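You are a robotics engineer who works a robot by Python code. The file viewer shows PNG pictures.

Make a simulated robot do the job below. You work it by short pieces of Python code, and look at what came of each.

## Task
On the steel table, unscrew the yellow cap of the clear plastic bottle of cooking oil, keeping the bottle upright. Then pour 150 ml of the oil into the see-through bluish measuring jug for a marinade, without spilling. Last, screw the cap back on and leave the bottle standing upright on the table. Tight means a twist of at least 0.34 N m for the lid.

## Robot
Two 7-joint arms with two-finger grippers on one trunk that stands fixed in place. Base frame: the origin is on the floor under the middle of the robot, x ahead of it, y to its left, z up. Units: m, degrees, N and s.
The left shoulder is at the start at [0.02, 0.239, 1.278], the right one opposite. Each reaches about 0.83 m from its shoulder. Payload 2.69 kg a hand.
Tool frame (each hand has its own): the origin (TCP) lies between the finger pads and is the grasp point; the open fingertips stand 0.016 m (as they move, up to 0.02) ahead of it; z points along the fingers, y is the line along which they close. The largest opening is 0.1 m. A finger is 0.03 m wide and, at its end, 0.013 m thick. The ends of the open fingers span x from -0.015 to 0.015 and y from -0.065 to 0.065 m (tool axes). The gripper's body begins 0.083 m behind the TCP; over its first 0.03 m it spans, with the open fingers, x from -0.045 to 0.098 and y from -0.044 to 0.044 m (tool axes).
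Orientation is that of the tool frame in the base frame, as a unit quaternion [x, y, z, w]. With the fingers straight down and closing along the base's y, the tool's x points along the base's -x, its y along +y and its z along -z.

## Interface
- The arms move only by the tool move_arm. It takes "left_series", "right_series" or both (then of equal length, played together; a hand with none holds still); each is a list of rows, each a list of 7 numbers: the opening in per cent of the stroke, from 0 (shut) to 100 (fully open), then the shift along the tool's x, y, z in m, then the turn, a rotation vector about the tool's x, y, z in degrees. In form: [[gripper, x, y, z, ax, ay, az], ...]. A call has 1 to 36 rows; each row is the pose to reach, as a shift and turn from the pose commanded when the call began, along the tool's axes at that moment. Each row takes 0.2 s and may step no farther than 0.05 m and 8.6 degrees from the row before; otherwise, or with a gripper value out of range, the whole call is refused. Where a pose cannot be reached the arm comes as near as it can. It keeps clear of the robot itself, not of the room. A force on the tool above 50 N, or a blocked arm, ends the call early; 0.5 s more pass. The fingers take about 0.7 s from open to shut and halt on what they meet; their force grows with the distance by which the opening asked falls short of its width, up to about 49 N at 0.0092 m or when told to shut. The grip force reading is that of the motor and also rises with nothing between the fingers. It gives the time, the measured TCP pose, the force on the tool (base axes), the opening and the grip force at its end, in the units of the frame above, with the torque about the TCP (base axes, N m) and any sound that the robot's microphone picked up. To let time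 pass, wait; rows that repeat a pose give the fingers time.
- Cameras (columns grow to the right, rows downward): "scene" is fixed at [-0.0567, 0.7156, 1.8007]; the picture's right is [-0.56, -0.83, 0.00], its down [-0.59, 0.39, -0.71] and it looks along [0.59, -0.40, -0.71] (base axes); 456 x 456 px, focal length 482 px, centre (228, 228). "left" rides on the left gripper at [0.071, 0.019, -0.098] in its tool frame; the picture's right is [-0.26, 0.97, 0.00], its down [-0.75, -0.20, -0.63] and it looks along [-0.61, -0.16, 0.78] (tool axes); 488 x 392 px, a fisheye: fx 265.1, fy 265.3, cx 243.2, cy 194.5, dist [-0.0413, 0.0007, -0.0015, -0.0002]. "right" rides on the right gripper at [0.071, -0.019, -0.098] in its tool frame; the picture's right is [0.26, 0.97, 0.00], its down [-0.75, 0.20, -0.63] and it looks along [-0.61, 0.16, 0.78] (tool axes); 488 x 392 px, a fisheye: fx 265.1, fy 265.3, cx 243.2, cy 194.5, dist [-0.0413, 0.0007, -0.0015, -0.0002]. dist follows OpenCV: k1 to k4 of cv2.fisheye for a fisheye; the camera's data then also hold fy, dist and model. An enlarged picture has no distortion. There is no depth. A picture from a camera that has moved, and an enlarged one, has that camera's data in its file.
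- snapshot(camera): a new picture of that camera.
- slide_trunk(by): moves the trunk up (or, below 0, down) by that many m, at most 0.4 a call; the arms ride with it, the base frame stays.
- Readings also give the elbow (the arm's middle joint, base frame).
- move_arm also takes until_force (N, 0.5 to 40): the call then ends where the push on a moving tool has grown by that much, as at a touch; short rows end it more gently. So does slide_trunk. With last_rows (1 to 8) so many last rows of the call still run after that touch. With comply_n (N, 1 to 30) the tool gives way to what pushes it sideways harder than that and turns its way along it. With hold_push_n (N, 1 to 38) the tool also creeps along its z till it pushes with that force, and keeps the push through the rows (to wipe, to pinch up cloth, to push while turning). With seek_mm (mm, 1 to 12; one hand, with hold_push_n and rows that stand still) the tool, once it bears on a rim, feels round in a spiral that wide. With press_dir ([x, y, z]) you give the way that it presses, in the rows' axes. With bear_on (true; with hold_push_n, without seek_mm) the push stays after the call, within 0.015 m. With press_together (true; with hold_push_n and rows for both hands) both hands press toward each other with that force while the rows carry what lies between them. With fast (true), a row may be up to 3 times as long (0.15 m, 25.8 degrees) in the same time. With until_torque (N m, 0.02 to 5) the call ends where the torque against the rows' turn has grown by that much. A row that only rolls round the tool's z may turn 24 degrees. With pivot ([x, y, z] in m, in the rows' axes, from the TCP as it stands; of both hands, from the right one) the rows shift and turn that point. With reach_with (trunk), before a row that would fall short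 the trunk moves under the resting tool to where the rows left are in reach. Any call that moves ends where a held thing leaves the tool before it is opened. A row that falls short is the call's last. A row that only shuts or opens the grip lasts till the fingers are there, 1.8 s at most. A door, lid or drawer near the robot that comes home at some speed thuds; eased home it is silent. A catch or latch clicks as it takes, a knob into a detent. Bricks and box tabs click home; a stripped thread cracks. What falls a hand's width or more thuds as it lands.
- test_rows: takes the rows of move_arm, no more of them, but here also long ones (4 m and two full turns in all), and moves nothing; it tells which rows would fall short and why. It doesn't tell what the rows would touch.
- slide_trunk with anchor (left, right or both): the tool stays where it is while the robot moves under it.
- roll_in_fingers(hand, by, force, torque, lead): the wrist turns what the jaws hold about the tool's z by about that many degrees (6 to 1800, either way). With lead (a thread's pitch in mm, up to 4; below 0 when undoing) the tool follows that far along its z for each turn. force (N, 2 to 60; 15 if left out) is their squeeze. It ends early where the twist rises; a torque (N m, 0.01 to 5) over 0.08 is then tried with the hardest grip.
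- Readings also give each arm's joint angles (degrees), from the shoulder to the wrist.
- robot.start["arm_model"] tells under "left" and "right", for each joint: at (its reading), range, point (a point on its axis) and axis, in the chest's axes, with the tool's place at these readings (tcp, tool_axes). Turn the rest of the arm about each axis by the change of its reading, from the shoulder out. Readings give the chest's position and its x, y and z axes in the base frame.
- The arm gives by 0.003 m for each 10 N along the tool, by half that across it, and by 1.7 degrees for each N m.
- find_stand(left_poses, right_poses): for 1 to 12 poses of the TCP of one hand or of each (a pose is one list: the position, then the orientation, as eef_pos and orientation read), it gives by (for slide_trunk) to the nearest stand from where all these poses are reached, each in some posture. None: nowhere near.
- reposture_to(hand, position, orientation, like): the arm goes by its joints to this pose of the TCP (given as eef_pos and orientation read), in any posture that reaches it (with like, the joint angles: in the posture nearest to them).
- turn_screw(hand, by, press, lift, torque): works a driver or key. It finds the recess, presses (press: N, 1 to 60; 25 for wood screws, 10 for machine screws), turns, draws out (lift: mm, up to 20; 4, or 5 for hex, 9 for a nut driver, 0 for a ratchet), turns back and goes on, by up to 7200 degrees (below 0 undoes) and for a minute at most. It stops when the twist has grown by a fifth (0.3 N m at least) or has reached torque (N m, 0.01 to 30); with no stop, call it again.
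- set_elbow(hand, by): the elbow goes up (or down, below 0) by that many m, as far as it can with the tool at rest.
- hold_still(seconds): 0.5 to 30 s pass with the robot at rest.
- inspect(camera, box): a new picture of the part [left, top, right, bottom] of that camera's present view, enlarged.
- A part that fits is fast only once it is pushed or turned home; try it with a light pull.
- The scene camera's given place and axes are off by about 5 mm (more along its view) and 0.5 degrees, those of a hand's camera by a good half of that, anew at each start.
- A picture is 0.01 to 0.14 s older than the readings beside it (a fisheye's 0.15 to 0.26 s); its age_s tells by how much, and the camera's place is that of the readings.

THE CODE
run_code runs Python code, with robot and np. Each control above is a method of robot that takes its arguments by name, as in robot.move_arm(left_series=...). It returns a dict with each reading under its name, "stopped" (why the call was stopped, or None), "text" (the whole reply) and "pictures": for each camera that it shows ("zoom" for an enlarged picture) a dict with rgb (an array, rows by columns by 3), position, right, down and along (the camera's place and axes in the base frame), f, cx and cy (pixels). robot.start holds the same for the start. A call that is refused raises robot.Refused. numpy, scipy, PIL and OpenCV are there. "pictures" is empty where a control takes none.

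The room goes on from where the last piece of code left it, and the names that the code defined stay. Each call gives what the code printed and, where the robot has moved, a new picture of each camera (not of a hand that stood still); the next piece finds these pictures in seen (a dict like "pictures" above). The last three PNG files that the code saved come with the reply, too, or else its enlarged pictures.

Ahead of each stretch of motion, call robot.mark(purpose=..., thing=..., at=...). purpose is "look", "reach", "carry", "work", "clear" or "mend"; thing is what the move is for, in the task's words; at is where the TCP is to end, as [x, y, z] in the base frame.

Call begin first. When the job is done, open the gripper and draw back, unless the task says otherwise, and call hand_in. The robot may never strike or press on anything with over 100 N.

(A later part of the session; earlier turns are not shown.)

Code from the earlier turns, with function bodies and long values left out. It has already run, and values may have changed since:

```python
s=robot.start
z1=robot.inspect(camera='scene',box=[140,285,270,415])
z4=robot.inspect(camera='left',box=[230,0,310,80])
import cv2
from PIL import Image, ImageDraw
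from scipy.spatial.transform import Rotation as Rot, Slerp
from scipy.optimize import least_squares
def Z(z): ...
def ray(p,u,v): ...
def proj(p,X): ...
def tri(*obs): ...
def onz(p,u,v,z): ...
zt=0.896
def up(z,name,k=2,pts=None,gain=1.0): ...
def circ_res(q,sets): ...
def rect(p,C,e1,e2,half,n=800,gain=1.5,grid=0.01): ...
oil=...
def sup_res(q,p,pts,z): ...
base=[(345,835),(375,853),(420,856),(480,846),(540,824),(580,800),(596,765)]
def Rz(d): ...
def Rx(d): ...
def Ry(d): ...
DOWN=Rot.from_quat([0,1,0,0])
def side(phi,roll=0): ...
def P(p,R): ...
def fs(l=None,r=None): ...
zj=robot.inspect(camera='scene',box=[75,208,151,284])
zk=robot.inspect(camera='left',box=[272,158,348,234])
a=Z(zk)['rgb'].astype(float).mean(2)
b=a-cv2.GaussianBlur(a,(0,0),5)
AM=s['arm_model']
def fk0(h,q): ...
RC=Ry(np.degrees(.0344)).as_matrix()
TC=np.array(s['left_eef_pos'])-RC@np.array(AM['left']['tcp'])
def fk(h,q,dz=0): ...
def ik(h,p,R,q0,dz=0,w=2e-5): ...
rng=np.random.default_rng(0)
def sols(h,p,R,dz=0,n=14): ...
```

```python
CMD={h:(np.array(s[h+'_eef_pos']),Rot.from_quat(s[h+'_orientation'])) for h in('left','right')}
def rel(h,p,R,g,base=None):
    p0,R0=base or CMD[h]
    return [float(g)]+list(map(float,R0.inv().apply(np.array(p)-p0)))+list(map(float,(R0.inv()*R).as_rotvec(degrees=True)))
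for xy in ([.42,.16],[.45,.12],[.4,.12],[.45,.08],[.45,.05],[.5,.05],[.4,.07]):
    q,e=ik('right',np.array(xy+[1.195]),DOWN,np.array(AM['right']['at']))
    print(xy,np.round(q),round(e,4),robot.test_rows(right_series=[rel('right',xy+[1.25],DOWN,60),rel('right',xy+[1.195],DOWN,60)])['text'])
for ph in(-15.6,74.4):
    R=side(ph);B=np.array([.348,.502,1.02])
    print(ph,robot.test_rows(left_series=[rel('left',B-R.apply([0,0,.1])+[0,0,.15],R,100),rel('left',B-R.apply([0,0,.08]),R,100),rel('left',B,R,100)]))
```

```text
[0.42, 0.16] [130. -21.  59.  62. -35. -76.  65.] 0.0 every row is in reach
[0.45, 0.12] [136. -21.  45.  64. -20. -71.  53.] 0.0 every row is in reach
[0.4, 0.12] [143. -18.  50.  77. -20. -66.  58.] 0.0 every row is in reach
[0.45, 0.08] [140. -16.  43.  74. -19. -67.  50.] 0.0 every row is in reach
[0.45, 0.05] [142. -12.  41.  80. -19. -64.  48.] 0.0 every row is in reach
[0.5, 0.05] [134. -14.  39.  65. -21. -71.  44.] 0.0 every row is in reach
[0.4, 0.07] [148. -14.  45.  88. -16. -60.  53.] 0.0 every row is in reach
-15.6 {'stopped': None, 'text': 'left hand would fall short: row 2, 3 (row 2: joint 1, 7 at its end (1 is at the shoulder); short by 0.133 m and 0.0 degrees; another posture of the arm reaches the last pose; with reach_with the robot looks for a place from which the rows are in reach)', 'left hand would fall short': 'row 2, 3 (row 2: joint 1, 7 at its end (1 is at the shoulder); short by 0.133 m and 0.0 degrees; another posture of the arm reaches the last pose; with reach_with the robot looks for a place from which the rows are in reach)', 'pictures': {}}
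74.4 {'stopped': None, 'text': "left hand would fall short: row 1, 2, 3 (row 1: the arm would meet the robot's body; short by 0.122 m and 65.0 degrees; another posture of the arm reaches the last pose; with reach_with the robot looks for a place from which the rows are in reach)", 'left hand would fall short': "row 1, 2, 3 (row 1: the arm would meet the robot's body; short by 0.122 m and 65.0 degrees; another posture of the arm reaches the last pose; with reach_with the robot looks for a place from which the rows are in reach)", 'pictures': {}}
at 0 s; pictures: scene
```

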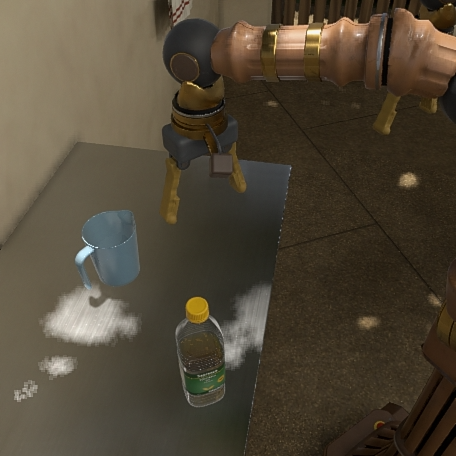

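```python
def jac(h,q,dz=0):
    m=AM[h];R=np.eye(3);t=np.zeros(3);pts=[];ax=[]
    for a,p,q0,qi in zip(m['axis'],m['point'],m['at'],q):
        a=np.array(a);a=a/np.linalg.norm(a);p=np.array(p)
        pts.append(R@p+t);ax.append(R@a)
        Ri=cv2.Rodrigues(a*np.radians(qi-q0))[0];t=R@(p-Ri@p)+t;R=R@Ri
    e=R@np.array(m['tcp'])+t;pts=np.array(pts);ax=np.array(ax)
    J=np.vstack([RC@np.cross(ax,e-pts).T,.2*RC@ax.T])
    o=TC+[0,0,dz]
    return RC@e+o,RC@R@np.array(m['tool_axes']).T,J,pts@RC.T+o
def dls(h,p,R,q,dz=0,it=25):
    rg=np.array(AM[h]['range']);q=np.array(q,float);Rm=R.as_matrix()
    for i in range(it):
        a,b,J,pts=jac(h,q,dz);e=np.r_[p-a,.2*Rot.from_matrix(Rm@b.T).as_rotvec()]
        if np.linalg.norm(e)<2e-4:break
        w=np.clip(np.minimum(q-rg[:,0],rg[:,1]-q)/25,.03,1)
        dq=np.degrees(w*(J.T@np.linalg.solve((J*w)@J.T+1e-4*np.eye(6),e)));dq*=min(1,10/np.abs(dq).max())
        q=np.clip(q+dq,rg[:,0]+1,rg[:,1]-1)
    return q,np.linalg.norm(e),pts
def lin(keys,step=.02,ang=4):
    o=[]
    for (p0,R0),(p1,R1) in zip(keys[:-1],keys[1:]):
        p0=np.array(p0);p1=np.array(p1);rv=(R0.inv()*R1).as_rotvec()
        n=max(1,int(np.ceil(max(np.linalg.norm(p1-p0)/step,np.degrees(np.linalg.norm(rv))/ang))))
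        o+=[(p0+(p1-p0)*t,R0*Rot.from_rotvec(rv*t)) for t in np.arange(1,n+1)/n]
    return o
def track(h,keys,q,dz=0,show=True):
    rg=np.array(AM[h]['range']);tot=0;mm=999;me=0
    for k0,k1 in zip(keys[:-1],keys[1:]):
        for p,R in lin([k0,k1]):
            q1,e,pts=dls(h,p,R,q,dz);tot+=np.abs(q1-q).max();q=q1;me=max(me,e);mm=min(mm,np.minimum(q-rg[:,0],rg[:,1]-q).min())
        if show:print('   ',np.round(q),pts[3].round(2),round(e,4))
    print('  total',round(tot),'margin',round(mm),'err',round(me,4));return q
B=np.array([.348,.502,1.02]);M=np.array([.44,.09,1.06]);J=np.array([.727,.512,1.043])
rg=np.array(AM['left']['range'])
for flip in (0,180):
    F=Rz(flip);R=side(-15.6)*F;pre=B-R.apply([0,0,.08])+[0,0,.02]
    L=[]
    for i in range(150):
        q,e,pts=dls('left',pre,R,rng.uniform(rg[:,0],rg[:,1]),it=60)
        if e<1e-3 and all(np.abs(q-x[0]).max()>25 for x in L):L.append((q,pts[3]))
    print('flip',flip)
    for q,el in sorted(L,key=lambda x:x[1][2]):
        print(np.round(q),el.round(2),'from start',round(np.abs(q-AM['left']['at']).max()),end='')
        track('left',[(pre,R),(B,R),(B+[0,0,.04],R),(M,side(-45)*F),(J+[0,-.13,.02],side(0,30)*F),(J+[0,-.17,.02],side(0,85)*F)],q,show=False)
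```

```text
flip 0
[ 12.   4. -87. 108.  86. 111. 112.] [0.1  0.29 0.96] from start 193  total 199 margin 1 err 0.1364
[  15.    4.  -85.  108.  -96. -114.  -68.] [0.12 0.29 0.97] from start 152  total 207 margin 1 err 0.1365
[ -22.   10. -112.  108.  -69.  -75.  -73.] [-0.07  0.32  0.98] from start 188  total 178 margin 1 err 0.1365
[ -26.   12. -115.  108.  115.   70.  105.] [-0.09  0.33  0.99] from start 192  total 181 margin 1 err 0.1364
[ -58.   32. -133.  108.  162.   44.   70.] [-0.17  0.43  1.13] from start 225  total 242 margin 1 err 0.1364
[ -65.   37. -135.  108.   -5.  -42. -121.] [-0.17  0.45  1.16] from start 231  total 268 margin 1 err 0.1365
[ 110.  139.   44.  108.    6.  -42. -130.] [-0.17  0.47  1.18] from start 135  total 243 margin 1 err 0.3574
[ 104.  133.   43.  108. -161.   44.   39.] [-0.16  0.49  1.21] from start 168  total 272 margin 1 err 0.3558
[  95.  128.   42.  108.   32.  -47. -152.] [-0.14  0.51  1.24] from start 124  total 226 margin 1 err 0.3574
[  77.  118.   46.  108. -129.   57.   14.] [-0.09  0.53  1.29] from start 139  total 204 margin 13 err 0.0001
[  64.  113.   52.  108.   58.  -64. -171.] [-0.06  0.55  1.31] from start 133  total 263 margin 1 err 0.3574
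[115.  60. -45. 108. -84. 114.  -2.] [0.18 0.53 1.31] from start 196  total 172 margin 1 err 0.0001
[  45.  109.   64.  108. -114.   71.    5.] [-0.02  0.55  1.32] from start 153  total 183 margin 13 err 0.0001
[-51. 114. 130. 108. -91. 105.  -3.] [0.14 0.54 1.33] from start 218  total 274 margin 1 err 0.0002
[  20.  106.   82.  108. -108.   79.    1.] [0.02 0.56 1.33] from start 161  total 184 margin 12 err 0.0001
[-24. 108. 114. 108. -99.  93.  -2.] [0.08 0.55 1.34] from start 191  total 234 margin 1 err 0.0002
[ 169.   73.  -76.  108. -101.   88.   -1.] [0.06 0.56 1.34] from start 170  total 337 margin 1 err 0.3574
flip 180
[  13.    4.  -87.  108.  -94. -112.  112.] [0.11 0.29 0.96] from start 154  total 199 margin 1 err 0.1364
[ 14.   4. -86. 108.  85. 113. -68.] [0.11 0.29 0.96] from start 195  total 204 margin 1 err 0.1364
[ -30.   14. -117.  108.  -61.  -66.  102.] [-0.1   0.34  1.01] from start 196  total 186 margin 1 err 0.1364
[ -34.   16. -120.  108.  123.   62.  -80.] [-0.12  0.35  1.02] from start 200  total 192 margin 1 err 0.1364
[ -54.   29. -131.  108.  -27.  -46.   77.] [-0.17  0.41  1.1 ] from start 220  total 228 margin 1 err 0.1364
[ -59.   33. -133.  108.  163.   43. -111.] [-0.17  0.43  1.13] from start 225  total 246 margin 1 err 0.1364
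[108. 137.  43. 108.  10. -42.  46.] [-0.16  0.47  1.19] from start 134  total 292 margin 1 err 0.3574
[ 103.  133.   43.  108. -160.   44. -142.] [-0.15  0.49  1.21] from start 167  total 217 margin 1 err 0.3558
[ 86. 122.  44. 108.  43. -53.  19.] [-0.11  0.52  1.27] from start 118  total 286 margin 1 err 0.3651
[  64.  113.   52.  108. -122.   64. -171.] [-0.06  0.55  1.31] from start 146  total 255 margin 1 err 0.3558
[ 115.   60.  -45.  108.   96. -114.   -2.] [0.18 0.53 1.31] from start 89  total 171 margin 2 err 0.0001
[ 56. 111.  57. 108.  62. -67.   7.] [-0.04  0.55  1.31] from start 111  total 186 margin 13 err 0.0001
[ -63.  119.  135.  108.   95. -112.   -2.] [0.18 0.53 1.32] from start 230  total 285 margin 1 err 0.0002
[ 13. 106.  86. 108.  73. -81.   1.] [0.03 0.56 1.33] from start 153  total 187 margin 9 err 0.0001
[-27. 108. 115. 108.  82. -93.  -2.] [0.09 0.55 1.34] from start 193  total 239 margin 1 err 0.0002
[169.  73. -76. 108.  79. -88.  -1.] [0.06 0.56 1.34] from start 72  total 256 margin 1 err 0.3651
at 0 s; pictures: none, as the robot has not moved
```

```python
q0=np.array(AM['left']['at'])
for flip,qg in ((0,[45,105,64,108,-114,71,5]),(180,[56,105,57,108,62,-67,7])):
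    F=Rz(flip);R=side(-15.6)*F;pre=B-R.apply([0,0,.09])+[0,0,.02]
    qp,e,pts=dls('left',pre,R,np.array(qg,float))
    print('flip',flip,np.round(qp),pts[3])
    for t in np.linspace(0,1,11):
        p,Rm,pts=fk('left',q0+(qp-q0)*t);print('  ',round(t,1),p.round(3),'z',Rm[:,2].round(2),'x',Rm[:,0].round(2),'wr',pts[5].round(2),'el',pts[3].round(2))
    track('left',[(pre,R),(B,R),(B+[0,0,.04],R),(M,side(-45)*F),(J+[0,-.13,.02],side(0,30)*F),(J+[0,-.17,.02],side(0,85)*F)],qp)
    d=Rz(-45).apply([1,0,0])
    track('left',[(pre,R),(B,R),(B+[0,0,.04],R),(M,side(-45)*F),(J-.15*d+[0,0,.02],side(45,-30)*F),(J-.17*d+[0,0,.02],side(45,-85)*F)],qp)
```

```text
flip 0 [  44.  109.   63.  107. -115.   73.    5.] [-0.0222  0.5528  1.325 ]
   0.0 [0.382 0.458 1.363] z [ 0. -0. -1.] x [-1. -0. -0.] wr [0.38 0.46 1.57] el [0.15 0.28 1.58]
   0.1 [0.423 0.488 1.23 ] z [-0.1   0.07 -0.99] x [-0.99  0.1   0.11] wr [0.44 0.47 1.43] el [0.21 0.33 1.54]
   0.2 [0.441 0.493 1.097] z [-0.11  0.08 -0.99] x [-0.97  0.21  0.12] wr [0.46 0.48 1.3 ] el [0.25 0.38 1.48]
   0.3 [0.44  0.476 0.979] z [-0.03  0.02 -1.  ] x [-0.95  0.31  0.04] wr [0.45 0.47 1.18] el [0.26 0.43 1.42]
   0.4 [0.428 0.448 0.888] z [ 0.1  -0.09 -0.99] x [-0.94  0.33 -0.13] wr [0.41 0.47 1.09] el [0.26 0.47 1.35]
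   0.5 [0.412 0.423 0.833] z [ 0.29 -0.21 -0.93] x [-0.9   0.26 -0.34] wr [0.35 0.47 1.02] el [0.23 0.5  1.29]
   0.6 [0.396 0.417 0.814] z [ 0.5  -0.27 -0.82] x [-0.82  0.13 -0.55] wr [0.29 0.47 0.98] el [0.18 0.53 1.25]
   0.7 [0.376 0.437 0.83 ] z [ 0.71 -0.26 -0.65] x [-0.67 -0.   -0.74] wr [0.23 0.49 0.96] el [0.12 0.55 1.24]
   0.8 [0.346 0.474 0.876] z [ 0.87 -0.21 -0.44] x [-0.46 -0.07 -0.88] wr [0.17 0.52 0.97] el [0.06 0.56 1.24]
   0.9 [0.307 0.511 0.95 ] z [ 0.96 -0.19 -0.21] x [-0.22 -0.06 -0.97] wr [0.11 0.55 0.99] el [0.01 0.56 1.27]
   1.0 [0.261 0.526 1.04 ] z [ 0.96 -0.27 -0.  ] x [-0.  0. -1.] wr [0.06 0.58 1.04] el [-0.02  0.55  1.33]
    [  49.  100.   69.  106. -108.   62.    1.] [0.01 0.56 1.29] 0.0
    [  50.  106.   73.  111. -110.   57.    4.] [-0.01  0.56  1.31] 0.0
    [ 59.  58.  80. 127. -65.  36. -57.] [0.21 0.5  1.17] 0.0
    [ 64.  48.  95.  69. -52.  30. -16.] [0.25 0.46 1.17] 0.0
    [ 55.  44. 111.  73. -46.  29.  21.] [0.25 0.44 1.14] 0.0001
  total 184 margin 13 err 0.0001
    [  49.  100.   69.  106. -108.   62.    1.] [0.01 0.56 1.29] 0.0
    [  50.  106.   73.  111. -110.   57.    4.] [-0.01  0.56  1.31] 0.0
    [ 59.  58.  80. 127. -65.  36. -57.] [0.21 0.5  1.17] 0.0
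    [ 69.  60.  83.  72. -19.  62. -88.] [0.21 0.5  1.2 ] 0.0
    [  77.   62.   70.   74.  -17.   63. -137.] [0.21 0.51 1.22] 0.0001
  total 207 margin 13 err 0.0001
flip 180 [ 55. 111.  56. 107.  61. -69.   7.] [-0.0429  0.5489  1.3176]
   0.0 [0.382 0.458 1.363] z [ 0. -0. -1.] x [-1. -0. -0.] wr [0.38 0.46 1.57] el [0.15 0.28 1.58]
   0.1 [0.411 0.415 1.247] z [-0.14 -0.31 -0.94] x [-0.99 -0.    0.14] wr [0.44 0.48 1.44] el [0.2  0.33 1.54]
   0.2 [0.41  0.365 1.155] z [-0.23 -0.59 -0.78] x [-0.95 -0.02  0.3 ] wr [0.46 0.49 1.31] el [0.24 0.38 1.49]
   0.3 [0.396 0.318 1.092] z [-0.23 -0.81 -0.54] x [-0.89 -0.05  0.46] wr [0.44 0.48 1.2 ] el [0.25 0.43 1.43]
   0.4 [0.38  0.286 1.053] z [-0.14 -0.95 -0.28] x [-0.78 -0.08  0.62] wr [0.41 0.48 1.11] el [0.25 0.47 1.36]
   0.5 [0.368 0.276 1.031] z [ 0.05 -1.   -0.06] x [-0.64 -0.08  0.76] wr [0.36 0.48 1.04] el [0.22 0.51 1.31]
   0.6 [0.359 0.291 1.018] z [ 0.29 -0.95  0.08] x [-0.48 -0.07  0.87] wr [0.3  0.49 1.  ] el [0.17 0.53 1.27]
   0.7 [0.348 0.33  1.008] z [ 0.53 -0.84  0.15] x [-0.33 -0.04  0.94] wr [0.24 0.5  0.98] el [0.12 0.55 1.25]
   0.8 [0.328 0.388 1.005] z [ 0.74 -0.66  0.14] x [-0.19 -0.01  0.98] wr [0.18 0.52 0.98] el [0.06 0.56 1.25]
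   0.9 [0.298 0.456 1.013] z [ 0.88 -0.47  0.08] x [-0.08  0.    1.  ] wr [0.12 0.55 1.  ] el [0.   0.56 1.27]
   1.0 [0.261 0.526 1.04 ] z [ 0.96 -0.27 -0.  ] x [ 0. -0.  1.] wr [0.06 0.58 1.04] el [-0.04  0.55  1.32]
    [ 60. 101.  60. 106.  70. -60.   2.] [0.   0.56 1.28] 0.0
    [ 61. 108.  66. 111.  67. -53.   5.] [-0.03  0.55  1.3 ] 0.0
    [ 68.  57.  70. 127. 115. -40. -54.] [0.22 0.49 1.19] 0.0
    [ 70.  48.  85.  69. 130. -33. -11.] [0.26 0.46 1.19] 0.0
    [ 61.  45. 100.  73. 134. -32.  28.] [0.26 0.45 1.16] 0.0001
  total 186 margin 13 err 0.0001
    [ 60. 101.  60. 106.  70. -60.   2.] [0.   0.56 1.28] 0.0
    [ 61. 108.  66. 111.  67. -53.   5.] [-0.03  0.55  1.3 ] 0.0
    [ 68.  57.  70. 127. 115. -40. -54.] [0.22 0.49 1.19] 0.0
    [ 73.  60.  76.  72. 163. -63. -86.] [0.22 0.5  1.21] 0.0
    [  76.   62.   71.   74.  163.  -63. -138.] [0.21 0.51 1.22] 0.0001
  total 212 margin 1 err 0.0001
at 0 s; pictures: none, as the robot has not moved
```

```python
from math import comb
def bez(Ps,t):
    n=len(Ps)-1;return sum(comb(n,i)*t**i*(1-t)**(n-i)*np.array(p,float) for i,p in enumerate(Ps))
def sideU(phi,roll=0): return side(phi,roll)*Rz(180)
B=np.array([.348,.502,1.0]);RG=sideU(-15.6);pre=B-RG.apply([0,0,.095])+[0,0,.015]
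R0=CMD['left'][1];rv=(R0.inv()*RG).as_rotvec();print(np.degrees(np.linalg.norm(rv)),(R0*Rot.from_rotvec(rv/2)).as_matrix().T)
W0=CMD['left'][0]-R0.apply([0,0,.205]);W3=pre-RG.apply([0,0,.205])
def path1(t):
    R=R0*Rot.from_rotvec(rv*t);W=bez([W0,[.25,.56,1.45],[.07,.60,1.25],W3],t)
    return W+R.apply([0,0,.205]),R
def box(x0,x1,y0,y1,z0,z1): return [[x,y,z] for x in np.linspace(x0,x1,4) for y in np.linspace(y0,y1,4) for z in np.linspace(z0,z1,4)]
GP=np.array(box(-.015,.015,.05,.07,-.083,.02)+box(-.015,.015,-.07,-.05,-.083,.02)+box(-.045,.105,-.06,.06,-.14,-.083)+box(-.055,.055,-.055,.055,-.26,-.14))
def clr(p,R):
    X=R.apply(GP)+p;dr=np.hypot(X[:,0]-B[0],X[:,1]-B[1])-.045;dz=X[:,2]-1.177
    return np.hypot(np.maximum(dr,0),np.maximum(dz,0)).min()
q=q0
for t in np.linspace(0,1,21):
    p,R=path1(t);q,e,pts=dls('left',p,R,q);print(round(t,2),p.round(3),round(clr(p,R),3),np.round(q),round(e,4))
M=np.array([.45,.08,1.04])
seq=[path1(t) for t in np.linspace(0,1,13)[1:]]+[(B,RG),(B+[0,0,.04],RG),(M,sideU(-45)),(J+[0,-.13,.02],sideU(0,30)),(J+[0,-.18,.02],sideU(0,85)),(J+[0,-.13,.02],sideU(0,30)),(M,sideU(-45)),(B+[0,0,.04],RG),(B,RG),(pre,RG)]
print(robot.test_rows(left_series=[rel('left',p,R,100) for p,R in seq])['text'])
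```

```text
168.82493513326565 [[-0.5444 -0.6382  0.5444]
 [-0.7611  0.103  -0.6404]
 [ 0.3527 -0.7629 -0.5418]]
0.0 [0.382 0.458 1.363] 0.165 [166.   3. -38.  85.   7. -82. -38.] 0.0
0.05 [0.36  0.451 1.346] 0.141 [168.   4. -41.  90.  10. -82. -36.] 0.0
0.1 [0.34  0.444 1.33 ] 0.118 [169.   4. -44.  95.  14. -83. -35.] 0.0
0.15 [0.321 0.436 1.314] 0.096 [169.   4. -47.  99.  19. -84. -34.] 0.0001
0.2 [0.305 0.429 1.3  ] 0.077 [169.   5. -51. 104.  23. -84. -33.] 0.0
0.25 [0.291 0.422 1.287] 0.069 [169.   6. -54. 108.  26. -85. -32.] 0.0001
0.3 [0.278 0.416 1.274] 0.073 [169.   7. -57. 111.  29. -85. -31.] 0.0001
0.35 [0.268 0.412 1.262] 0.083 [169.  10. -59. 115.  32. -86. -30.] 0.0001
0.4 [0.259 0.409 1.249] 0.092 [169.  13. -62. 117.  35. -86. -29.] 0.0
0.45 [0.252 0.408 1.237] 0.098 [169.  16. -64. 119.  37. -86. -28.] 0.0
0.5 [0.247 0.409 1.224] 0.092 [169.  20. -67. 121.  40. -86. -27.] 0.0
0.55 [0.244 0.412 1.211] 0.077 [169.  25. -69. 122.  43. -86. -25.] 0.0
0.6 [0.242 0.418 1.196] 0.059 [169.  30. -71. 123.  45. -86. -24.] 0.0
0.65 [0.241 0.425 1.181] 0.037 [169.  35. -73. 122.  48. -86. -23.] 0.0
0.7 [0.241 0.435 1.164] 0.014 [169.  41. -75. 122.  52. -87. -21.] 0.0
0.75 [0.242 0.447 1.145] 0.002 [169.  47. -76. 120.  55. -87. -19.] 0.0
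0.8 [0.244 0.461 1.123] 0.0 [169.  53. -77. 118.  59. -88. -17.] 0.0
0.85 [0.246 0.476 1.1  ] 0.006 [169.  59. -78. 115.  63. -89. -14.] 0.0
0.9 [0.249 0.492 1.074] 0.017 [169.  65. -78. 112.  68. -89. -10.] 0.0
0.95 [0.253 0.51  1.046] 0.029 [169.  72. -78. 108.  72. -90.  -6.] 0.0
1.0 [0.256 0.528 1.015] 0.045 [169.  78. -77. 103.  77. -89.  -1.] 0.0
left hand would fall short: row 16, 19, 20, 21, 22 (row 16: the arm would meet the other arm; short by 0.182 m and 137.0 degrees; another posture of the arm reaches the last pose; with reach_with the robot looks for a place from which the rows are in reach)
at 0 s; pictures: scene
```

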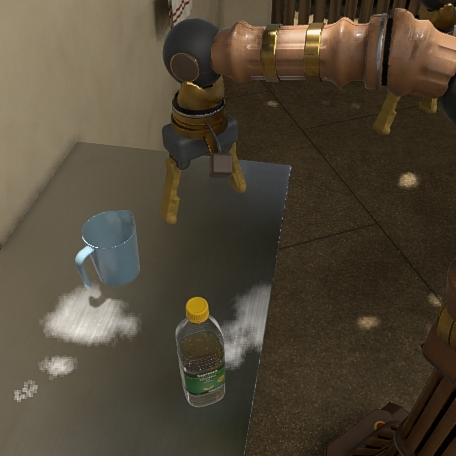

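```python
def rows_of(h,seq,gs,base=None):
    if np.isscalar(gs): gs=[gs]*len(seq)
    o=[];prev=np.zeros(3)
    for (p,R),g in zip(seq,gs):
        r=rel(h,p,R,g,base);v=np.array(r[4:]);n=np.linalg.norm(v)
        if n>1e-6:
            c=[v/n*(n+360*k) for k in (-2,-1,0,1,2)];v=min(c,key=lambda x:np.linalg.norm(x-prev))
        prev=v;o.append(r[:4]+list(map(float,v)))
    return o
def ss(t): t=np.clip(t,0,1);return t*t*(3-2*t)
pre=B-RG.apply([0,0,.10])+[0,0,.015]
P0=CMD['left'][0]
def path1(t):
    u=min(1,t/.8);u=1-(1-u)**1.5
    return bez([P0,[.27,.46,1.33],[.22,.545,1.25],pre],t),R0*Rot.from_rotvec(rv*u)
q=q0
for t in np.linspace(0,1,21):
    p,R=path1(t);q,e,pts=dls('left',p,R,q);print(round(t,2),p.round(3),round(clr(p,R),3),np.round(q),round(e,4))
seq=[path1(t) for t in np.linspace(0,1,13)[1:]]+[(B,RG),(B+[0,0,.04],RG),(M,sideU(-45)),(J+[0,-.13,.02],sideU(0,30)),(J+[0,-.18,.02],sideU(0,85)),(J+[0,-.13,.02],sideU(0,30)),(M,sideU(-45)),(B+[0,0,.04],RG),(B,RG),(pre,RG)]
print(robot.test_rows(left_series=rows_of('left',seq,100))['text'])
rs=[CMD['right']]*len(seq);rs[14]=(M+[0,0,.165],DOWN);rs[18]=rs[14]
print(robot.test_rows(left_series=rows_of('left',seq,100),right_series=rows_of('right',rs,60))['text'])
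def retime(fs_,v=.04,w=7.5,ramp=3,nmin=2):
    # fs_: list of path functions played together; gives parameter values with eased ends
    T=np.linspace(0,1,401);c=np.zeros(400)
    for f in fs_:
        ps=[f(t) for t in T]
        c=np.maximum(c,[max(np.linalg.norm(b[0]-a[0])/v,np.degrees((a[1].inv()*b[1]).magnitude())/w) for a,b in zip(ps[:-1],ps[1:])])
    C=np.r_[0,np.cumsum(c+1e-9)];n=nmin
    while True:
        k=np.arange(n);sp=np.minimum(1,np.minimum(k+1,n-k)/(ramp+.5))
        if sp.sum()>=C[-1]:break
        n+=1
    return np.interp(np.cumsum(sp)/sp.sum()*C[-1],C,T)
ts=retime([path1]);print(len(ts));rows=rows_of('left',[path1(t) for t in ts],100)
print(robot.test_rows(left_series=rows)['text'])
```

```text
0.0 [0.382 0.458 1.363] 0.165 [166.   3. -38.  85.   7. -82. -38.] 0.0
0.05 [0.366 0.459 1.357] 0.147 [166.   8. -41.  83.  12. -89. -32.] 0.0
0.1 [0.35  0.461 1.351] 0.129 [167.  12. -44.  84.  18. -93. -25.] 0.0
0.15 [0.336 0.464 1.344] 0.113 [168.  15. -49.  86.  24. -97. -20.] 0.0
0.2 [0.322 0.468 1.336] 0.1 [168.  18. -54.  88.  30. -99. -15.] 0.0
0.25 [0.31  0.472 1.328] 0.092 [ 169.   20.  -59.   92.   36. -100.  -11.] 0.0
0.3 [0.298 0.477 1.318] 0.09 [ 169.   22.  -63.   96.   42. -102.   -8.] 0.0
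0.35 [0.288 0.483 1.306] 0.09 [ 169.   25.  -68.  100.   47. -103.   -5.] 0.0001
0.4 [0.279 0.488 1.294] 0.088 [ 169.   27.  -72.  104.   52. -103.   -3.] 0.0001
0.45 [0.27  0.494 1.28 ] 0.084 [ 169.   30.  -76.  108.   57. -103.   -0.] 0.0
0.5 [0.263 0.5   1.265] 0.08 [ 169.   33.  -79.  111.   61. -103.    2.] 0.0
0.55 [0.257 0.506 1.248] 0.072 [ 169.   36.  -81.  114.   65. -103.    3.] 0.0
0.6 [0.252 0.511 1.229] 0.055 [ 169.   39.  -83.  116.   68. -102.    4.] 0.0
0.65 [0.248 0.517 1.209] 0.044 [ 169.   43.  -84.  118.   72. -102.    5.] 0.0
0.7 [0.245 0.521 1.188] 0.045 [ 169.   47.  -85.  119.   75. -101.    5.] 0.0
0.75 [0.243 0.525 1.164] 0.051 [ 169.   51.  -85.  119.   77. -100.    5.] 0.0
0.8 [0.242 0.528 1.138] 0.055 [169.  56. -84. 118.  78. -98.   4.] 0.0
0.85 [0.243 0.53  1.111] 0.056 [169.  61. -83. 115.  78. -97.   2.] 0.0
0.9 [0.245 0.531 1.081] 0.056 [169.  66. -82. 112.  78. -95.   1.] 0.0
0.95 [0.248 0.531 1.049] 0.053 [169.  72. -80. 108.  77. -93.  -0.] 0.0
1.0 [0.252 0.529 1.015] 0.049 [169.  78. -78. 103.  77. -90.  -1.] 0.0
left hand would fall short: row 15, 16, 17, 18, 19, 20 (row 15: joint 1, 2 at its end (1 is at the shoulder); short by 0.083 m and 6.0 degrees; another posture of the arm reaches the last pose; with reach_with the robot looks for a place from which the rows are in reach)
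left hand would fall short: row 15, 16, 17, 18, 19, 20 (row 15: joint 1, 2 at its end (1 is at the shoulder); short by 0.083 m and 6.0 degrees; another posture of the arm reaches the last pose; with reach_with the robot looks for a place from which the rows are in reach)
29
every row is in reach
at 0 s; pictures: scene
```

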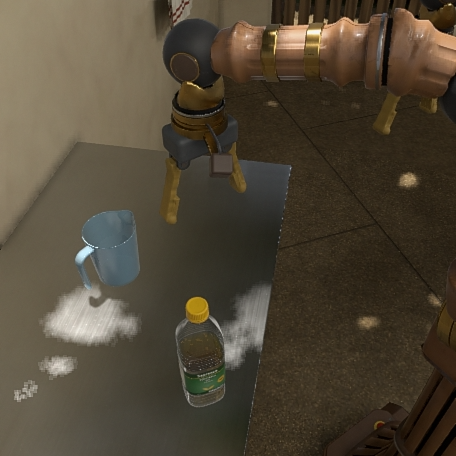

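```python
def carry(M,ph,c1,c2):
    def f(t): return bez([B+[0,0,.03],c1,c2,M],t),sideU(-15.6+(ph+15.6)*ss(t))
    return f
head=[path1(t) for t in np.linspace(0,1,9)[1:]]+[(B,RG)]
for M_,ph in (([.45,.08,1.04],-45),([.47,.10,1.04],-35),([.45,.10,1.04],-60)):
  for c1,c2 in (([.45,.46,1.05],[.52,.25,1.04]),([.50,.47,1.05],[.58,.25,1.04]),([.40,.36,1.04],[.43,.22,1.04])):
    M_=np.array(M_);f=carry(M_,ph,c1,c2);cs=[f(t) for t in np.linspace(0,1,7)]
    seq=head+cs+[(J+[0,-.13,.02],sideU(0,30)),(J+[0,-.19,.03],sideU(0,85)),(J+[0,-.13,.02],sideU(0,30))]+cs[::-1]+[(B,RG),(pre,RG)]
    print(M_,ph,c1,robot.test_rows(left_series=rows_of('left',seq,100))['text'][:170])
    q=q0
    for p,R in lin([CMD['left']]+head+cs): q,e,pts=dls('left',p,R,q)
    print('     ',np.round(q),pts[3],round(e,3))
```

```text
[0.45 0.08 1.04] -45 [0.45, 0.46, 1.05] left hand would fall short: row 14, 15, 16, 17, 18, 19, 20, 21, 22 (row 14: joint 1 at its end (1 is at the shoulder); short by 0.039 m and 3.0 degrees; another posture o
      [ 169.  146.  -24.  124. -122.  -18.  149.] [0.012  0.4098 1.0024] 0.09
[0.45 0.08 1.04] -45 [0.5, 0.47, 1.05] left hand would fall short: row 13, 14, 15, 16, 17, 18, 19, 20, 21, 22, 23 (row 13: joint 1 at its end (1 is at the shoulder); short by 0.036 m and 3.0 degrees; another p
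      [ 169.  146.  -24.  124. -122.  -18.  149.] [0.012  0.4098 1.0024] 0.09
[0.45 0.08 1.04] -45 [0.4, 0.36, 1.04] left hand would fall short: row 15, 16, 17, 18, 19, 20, 21 (row 15: joint 1 at its end (1 is at the shoulder); short by 0.068 m and 5.0 degrees; another posture of the ar
      [169. 146. -24. 124.  58.  18. -31.] [0.012  0.4098 1.0024] 0.09
[0.47 0.1  1.04] -35 [0.45, 0.46, 1.05] left hand would fall short: row 14, 15, 16, 17, 18, 19, 20, 21, 22 (row 14: joint 1 at its end (1 is at the shoulder); short by 0.039 m and 2.0 degrees; another posture o
      [169. 146. -25. 124.  21.  16.   5.] [0.0117 0.4094 1.0021] 0.093
[0.47 0.1  1.04] -35 [0.5, 0.47, 1.05] left hand would fall short: row 13, 14, 15, 16, 17, 18, 19, 20, 21, 22, 23 (row 13: joint 1 at its end (1 is at the shoulder); short by 0.028 m and 2.0 degrees; another p
      [ 169.  146.  -22.  124. -148.  -17.  171.] [0.0124 0.4105 1.0027] 0.091
[0.47 0.1  1.04] -35 [0.4, 0.36, 1.04] left hand would fall short: row 15, 16, 17, 18, 19, 20, 21, 22 (row 15: joint 1 at its end (1 is at the shoulder); short by 0.052 m and 3.0 degrees; another posture of th
      [ 169.  144.  -33.  125.  163.  -16. -136.] [0.0107 0.4177 1.0076] 0.112
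[0.45 0.1  1.04] -60 [0.45, 0.46, 1.05] left hand would fall short: row 14, 15, 16, 17, 18, 19, 20, 21, 22, 23 (row 14: joint 1 at its end (1 is at the shoulder); short by 0.067 m and 9.0 degrees; another postu
      [169. 146. -15. 117. -81. -36. 116.] [0.0139 0.4133 1.0043] 0.108
[0.45 0.1  1.04] -60 [0.5, 0.47, 1.05] left hand would fall short: row 13, 14, 15, 16, 17, 18, 19, 20, 21, 22, 23, 24 (row 13: joint 1 at its end (1 is at the shoulder); short by 0.045 m and 8.0 degrees; anoth
      [169. 146. -15. 117. -81. -36. 116.] [0.0139 0.4133 1.0043] 0.108
[0.45 0.1  1.04] -60 [0.4, 0.36, 1.04] left hand would fall short: row 15, 16, 17, 18, 19, 20, 21, 22 (row 15: joint 1, 2 at its end (1 is at the shoulder); short by 0.054 m and 8.0 degrees; another posture of
      [169. 146. -15. 117. -81. -36. 116.] [0.0139 0.4133 1.0043] 0.108
at 0 s; pictures: scene
```

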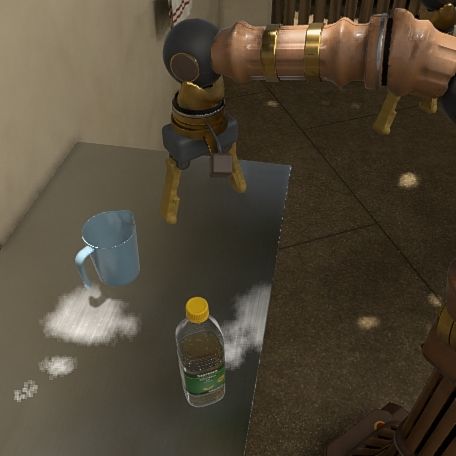

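```python
from scipy.optimize import minimize
import time
def jpath(qa,qb,n=11):
    o=[]
    for t in np.linspace(0,1,n):
        p,Rm,pts=fk('left',qa+(qb-qa)*t);o.append((p,Rot.from_matrix(Rm),pts))
    return o
qpre,e,pts=dls('left',pre,RG,np.array([60,105,57,105,65,-72,5.]));print(qpre,pts[3])
def ev(qT,verbose=False):
    a=jpath(q0,qT);b=jpath(qT,qpre)
    ps=np.array([x[0] for x in a+b]);L=np.linalg.norm(np.diff(ps,axis=0),axis=1).sum()
    A=sum((x[1].inv()*y[1]).magnitude() for x,y in zip((a+b)[:-1],(a+b)[1:]))
    ca=min(clr(p,R) for p,R,_ in a);cb=min(clr(p,R) for p,R,_ in b)
    sink=min(a[0][0][2],a[-1][0][2])-min(x[0][2] for x in a)
    if verbose:
        for p,R,pts in a+b: print(p.round(3),R.apply([0,0,1]).round(2),'wr',pts[5].round(2),'el',pts[3].round(2),round(clr(p,R),3))
        print(L,np.degrees(A),ca,cb,sink)
    return L+.1*A+200*max(0,.07-ca)**2+200*max(0,.04-cb)**2+200*max(0,sink-.02)**2+1e-3*max(0,qT[0]-J1)**2
for J1 in (95,):
    t0=time.time();f=minimize(lambda x:ev(x*50),np.array([90,90,90,100,60,-70,0])/50,method='L-BFGS-B',bounds=(rg+[10,-10])/50,options=dict(maxiter=50));print(J1,f.x*50,f.fun,time.time()-t0);ev(f.x*50,True)
```

```text
[ 55.7539 106.7418  50.8115 103.0609  63.2214 -73.8703   4.6803] [-0.0264  0.5547  1.3016]
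95 [  96.9154   48.2753   53.962    53.2359  -12.6503 -105.       42.4934] 1.3425101683810161 2.699352741241455
[0.382 0.458 1.363] [ 0. -0. -1.] wr [0.38 0.46 1.57] el [0.15 0.28 1.58] 0.165
[0.415 0.427 1.316] [-0.12 -0.08 -0.99] wr [0.44 0.44 1.52] el [0.18 0.3  1.56] 0.115
[0.438 0.396 1.271] [-0.22 -0.16 -0.96] wr [0.48 0.43 1.47] el [0.22 0.32 1.54] 0.076
[0.453 0.365 1.232] [-0.32 -0.24 -0.92] wr [0.52 0.42 1.42] el [0.24 0.34 1.51] 0.068
[0.462 0.339 1.198] [-0.39 -0.32 -0.86] wr [0.54 0.41 1.37] el [0.27 0.36 1.48] 0.087
[0.467 0.318 1.171] [-0.45 -0.4  -0.79] wr [0.56 0.4  1.33] el [0.28 0.38 1.44] 0.105
[0.469 0.303 1.149] [-0.49 -0.49 -0.72] wr [0.57 0.4  1.3 ] el [0.29 0.39 1.41] 0.111
[0.47  0.297 1.131] [-0.51 -0.57 -0.65] wr [0.57 0.41 1.26] el [0.3  0.41 1.38] 0.107
[0.47  0.301 1.117] [-0.51 -0.65 -0.57] wr [0.57 0.43 1.23] el [0.3  0.43 1.34] 0.101
[0.468 0.313 1.104] [-0.49 -0.72 -0.5 ] wr [0.57 0.46 1.21] el [0.29 0.45 1.31] 0.087
[0.464 0.334 1.093] [-0.44 -0.79 -0.43] wr [0.55 0.5  1.18] el [0.28 0.46 1.28] 0.067
[0.464 0.334 1.093] [-0.44 -0.79 -0.43] wr [0.55 0.5  1.18] el [0.28 0.46 1.28] 0.067
[0.443 0.34  1.075] [-0.36 -0.89 -0.28] wr [0.52 0.52 1.13] el [0.25 0.49 1.27] 0.024
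[0.423 0.348 1.061] [-0.24 -0.96 -0.14] wr [0.47 0.54 1.09] el [0.22 0.51 1.25] 0.0
[0.404 0.359 1.052] [-0.1  -1.   -0.01] wr [0.42 0.56 1.05] el [0.19 0.52 1.24] 0.0
[0.386 0.374 1.044] [ 0.08 -0.99  0.09] wr [0.37 0.58 1.03] el [0.16 0.54 1.24] 0.0
[0.369 0.393 1.038] [ 0.26 -0.95  0.16] wr [0.32 0.59 1.01] el [0.13 0.55 1.24] 0.0
[0.352 0.416 1.033] [ 0.45 -0.87  0.19] wr [0.26 0.59 0.99] el [0.09 0.56 1.24] 0.0
[0.332 0.442 1.027] [ 0.62 -0.76  0.19] wr [0.2  0.6  0.99] el [0.06 0.56 1.25] 0.0
[0.31  0.47  1.022] [ 0.77 -0.61  0.15] wr [0.15 0.6  0.99] el [0.03 0.56 1.26] 0.0
[0.283 0.5   1.018] [ 0.89 -0.45  0.09] wr [0.1  0.59 1.  ] el [-0.    0.56  1.28] 0.0
[0.252 0.529 1.015] [ 0.96 -0.27 -0.  ] wr [0.05 0.58 1.02] el [-0.03  0.55  1.3 ] 0.049
0.6670902235592779 200.77036904217914 0.06741071589347304 0.0 0.0
at 0 s; pictures: none, as the robot has not moved
```

```python
W3=pre-RG.apply([0,0,.205])
def mk(c1,c2,a):
    def f(t):
        R=R0*Rot.from_rotvec(rv*(1-(1-t)**a));W=bez([W0,c1,c2,W3],t)
        return W+R.apply([0,0,.205]),R
    return f
M=np.array([.46,.09,1.04])
fc=carry(M,-45,[.43,.42,1.05],[.48,.25,1.04]);cs=[fc(t) for t in np.linspace(0,1,5)]
tail=[(B,RG)]+cs+[(J+[0,-.13,.02],sideU(0,30)),(J+[0,-.19,.03],sideU(0,85)),(J+[0,-.13,.02],sideU(0,30))]+cs[::-1]+[(B,RG),(pre,RG)]
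res=[];t0=time.time()
while time.time()-t0<45:
    c1=rng.uniform([.1,.25,1.1],[.45,.6,1.55]);c2=rng.uniform([0,.3,1.0],[.25,.7,1.35]);a=rng.uniform(.7,2)
    f=mk(c1,c2,a);ps=[f(t) for t in np.linspace(0,1,25)]
    c=min(clr(*x) for x in ps)
    if c<.035: continue
    L=np.linalg.norm(np.diff([x[0] for x in ps],axis=0),axis=1).sum()
    try: tx=robot.test_rows(left_series=rows_of('left',ps[2::2]+tail,100))['text']
    except robot.Refused as e: tx=str(e)
    res.append((L,c,c1,c2,a,tx))
print(len(res))
for r in sorted(res,key=lambda r:r[0])[:60]: print(round(r[0],2),round(r[1],3),r[2].round(2),r[3].round(2),round(r[4],2),r[5][:110].replace('left hand would fall short',''))
```

```text
10
0.51 0.038 [0.11 0.53 1.51] [0.02 0.69 1.08] 1.12 : row 17, 18, 19, 20, 21, 22, 23 (row 17: joint 1 at its end (1 is at the shoulder);
0.53 0.038 [0.2  0.54 1.55] [0.01 0.67 1.01] 0.83 every row is in reach
0.54 0.038 [0.1  0.57 1.54] [0.04 0.65 1.22] 1.88 : row 17, 18, 19, 20, 21, 22, 23 (row 17: joint 1 at its end (1 is at the shoulder);
0.55 0.04 [0.15 0.52 1.42] [0.02 0.62 1.33] 1.97 : row 17, 18, 19, 20, 21, 22, 23 (row 17: joint 1 at its end (1 is at the shoulder);
0.57 0.035 [0.12 0.43 1.48] [0.01 0.63 1.34] 0.82 : row 17, 18, 19, 20, 21, 22, 23 (row 17: joint 1 at its end (1 is at the shoulder);
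0.57 0.049 [0.15 0.51 1.5 ] [0.02 0.67 1.31] 1.85 : row 17, 18, 19, 20, 21, 22, 23 (row 17: joint 1 at its end (1 is at the shoulder);
0.59 0.049 [0.13 0.49 1.54] [0.04 0.7  1.3 ] 1.75 : row 17, 18, 19, 20, 21, 22, 23 (row 17: joint 1 at its end (1 is at the shoulder);
0.59 0.038 [0.12 0.33 1.37] [0.01 0.69 1.35] 0.88 : row 17, 18, 19, 20, 21, 22, 23 (row 17: joint 1 at its end (1 is at the shoulder);
0.65 0.035 [0.1  0.29 1.15] [0.   0.62 1.23] 1.07 : row 4, 5, 6 (row 4: joint 4 at its end (1 is at the shoulder); short by 0.029 m an
0.71 0.039 [0.12 0.27 1.49] [0.02 0.69 1.31] 1.73 : row 17, 18, 19, 20, 21, 22, 23 (row 17: joint 1 at its end (1 is at the shoulder);
at 0 s; pictures: scene
```

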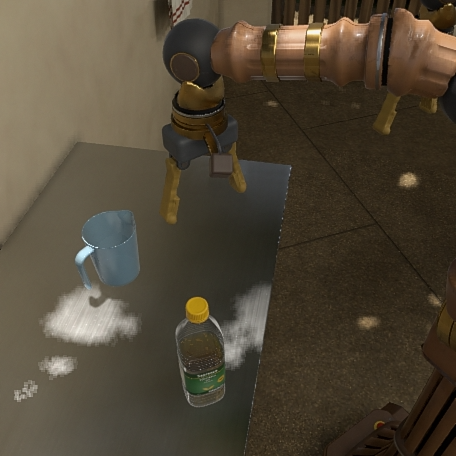

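```python
def mk2(c1,c2,a,back=.11,up_=.015):
    pre_=B-RG.apply([0,0,back])+[0,0,up_];W3=pre_-RG.apply([0,0,.205])
    def f(t):
        R=R0*Rot.from_rotvec(rv*(t+a*t*(t-1)));W=bez([W0,c1,c2,W3],t)
        return W+R.apply([0,0,.205]),R
    return f
def tr(l):
    try: return robot.test_rows(left_series=rows_of('left',l,100))['text'].replace('left hand would fall short','')[:80]
    except robot.Refused as e: return str(e)
for c1,c2 in (([.2,.54,1.55],[.01,.67,1.01]),([.18,.52,1.5],[.02,.63,1.1]),([.15,.5,1.45],[0,.64,1.05])):
    for a in (0,.3,.6):
        f=mk2(c1,c2,a);ps=[f(t) for t in np.linspace(0,1,37)]
        print(c1,c2,a,round(min(clr(*x) for x in ps),3),round(min(x[0][2] for x in ps),3),tr(ps[2::2]+tail),'|',tr(ps[4::4]+tail))
```

```text
[0.2, 0.54, 1.55] [0.01, 0.67, 1.01] 0 0.035 1.014 every row is in reach | every row is in reach
[0.2, 0.54, 1.55] [0.01, 0.67, 1.01] 0.3 0.042 1.013 every row is in reach | every row is in reach
[0.2, 0.54, 1.55] [0.01, 0.67, 1.01] 0.6 0.044 1.01 every row is in reach | every row is in reach
[0.18, 0.52, 1.5] [0.02, 0.63, 1.1] 0 0.033 1.015 every row is in reach | every row is in reach
[0.18, 0.52, 1.5] [0.02, 0.63, 1.1] 0.3 0.037 1.015 every row is in reach | every row is in reach
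[0.18, 0.52, 1.5] [0.02, 0.63, 1.1] 0.6 0.038 1.015 every row is in reach | every row is in reach
[0.15, 0.5, 1.45] [0, 0.64, 1.05] 0 0.043 1.015 every row is in reach | every row is in reach
[0.15, 0.5, 1.45] [0, 0.64, 1.05] 0.3 0.045 1.015 every row is in reach | every row is in reach
[0.15, 0.5, 1.45] [0, 0.64, 1.05] 0.6 0.045 1.015 every row is in reach | every row is in reach
at 0 s; pictures: scene
```

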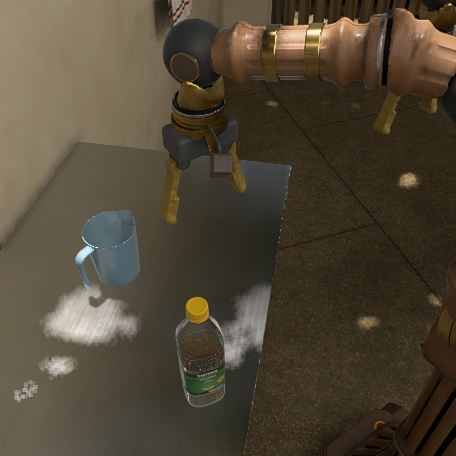

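```python
def avg(cam,box,n=4):
    zs=[robot.inspect(camera=cam,box=box) for i in range(n)];p=dict(Z(zs[0]));p['rgbf']=np.mean([Z(z)['rgb'].astype(float) for z in zs],0);p['rgb']=p['rgbf'].round().astype(np.uint8);return p
JB=[72,208,152,288];jug0=avg('scene',JB,6)
fing0=avg('scene',[150,140,260,250],1)
print(robot.snapshot(camera='scene')['text'])
def show(r,hs=('left','right')):
    print('t',r.get('time'),'stopped',r['stopped'])
    print('\n'.join(l for l in r['text'].split('\n') if not l.startswith(('chest axes','trunk tr','time')) and not any(l.startswith(o+'_') for o in ('left','right') if o not in hs)))
def move(l=None,gl=None,r=None,gr=None,test=False,**kw):
    a={}
    if l: a['left_series']=rows_of('left',l,gl)
    if r: a['right_series']=rows_of('right',r,gr)
    tx=robot.test_rows(**a)['text']
    if test or 'every row' not in tx: print('TEST',len(l or r),tx);return None
    out=robot.move_arm(**a,**kw)
    for h,sq in (('left',l),('right',r)):
        if sq: CMD[h]=(np.array(sq[-1][0]),sq[-1][1]) if not out['stopped'] else meas(out,h)
    show(out,[h for h,sq in (('left',l),('right',r)) if sq]);return out
def meas(o,h): return np.array(o[h+'_eef_pos']),Rot.from_quat(o[h+'_orientation'])
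f=mk2([.15,.5,1.45],[0,.64,1.05],.3);ts=retime([f]);seq=[f(t) for t in ts]
robot.mark(purpose='reach',thing='clear plastic bottle of cooking oil',at=list(map(float,B)))
o=move(l=seq,gl=100)
print(CMD['left'][0],tr(tail))
```

```text
taken
t 6.3 stopped None
left_eef_pos: [0.241, 0.5311, 1.0145]
left_orientation: [0.7, -0.098, 0.701, 0.094]
left_ft_force: [-0.4, -0.6, -0.2]
left_torque: [0.0, 0.03, 0.0]
left_grip_width: 0.1
left_grasp_force: 0.1
left_joint angles: [148.0, 76.5, -64.0, 102.5, 80.2, -97.3, -2.7]
left_elbow: [0.0569, 0.5598, 1.31]
left joints allow a turn about the tool's z of: [170.0, -170.0]
chest position: [0.0213, -0.0002, 1.2772]
[0.2421 0.5316 1.015 ] every row is in reach
at 6 s; pictures: scene, left, 111_zoom.png, 112_zoom.png, 113_zoom.png
```

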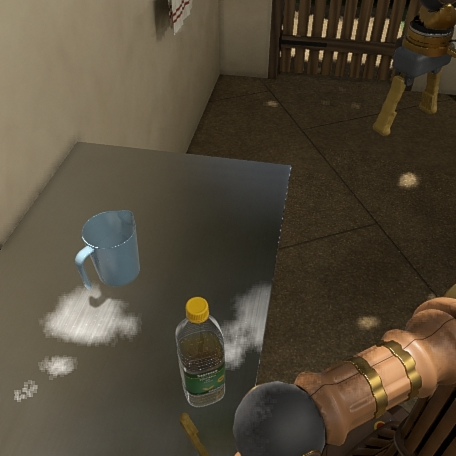

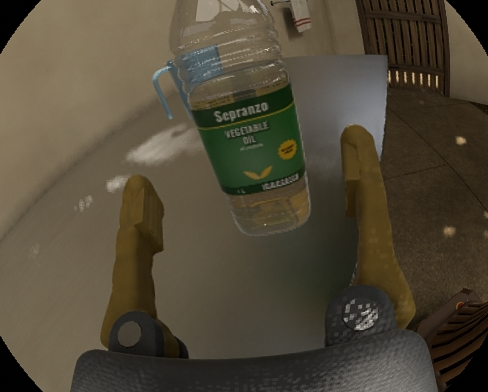

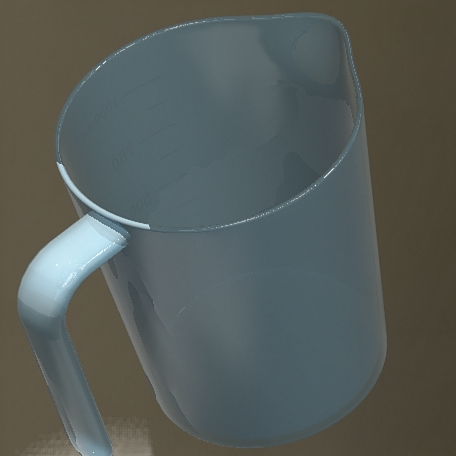

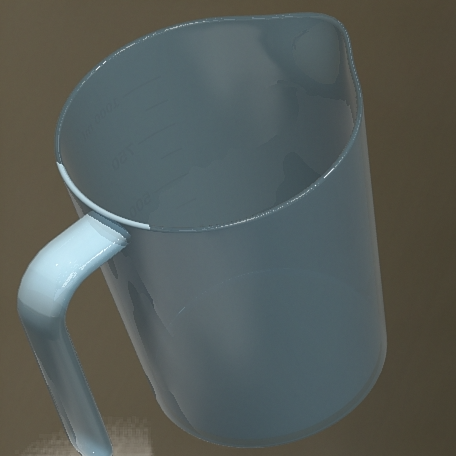

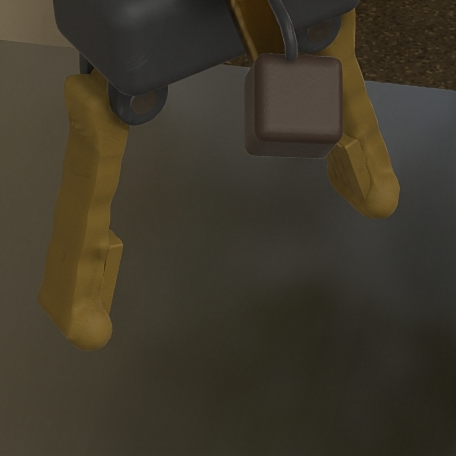

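```python
L1=seen['left'];zb=avg('left',[125,0,365,240],3);zb2=avg('left',[165,0,295,130],3);zb3=avg('left',[215,150,325,260],3)
ef=RG.apply([0,0,1]);er=RG.apply([0,1,0]);print(ef,er)
Image.fromarray(rect(zb,B+[0,0,-.01],er,[0,0,-1],.11,n=990)).save('a.png')
Image.fromarray(rect(zb3,[B[0],B[1],.9],er,-ef,.06)).save('b.png')
up(zb2,'c.png',gain=1.4)
```

```text
[ 0.9632 -0.2689  0.    ] [-0.2689 -0.9632  0.    ]
at 6 s; pictures: a.png, b.png, c.png
```

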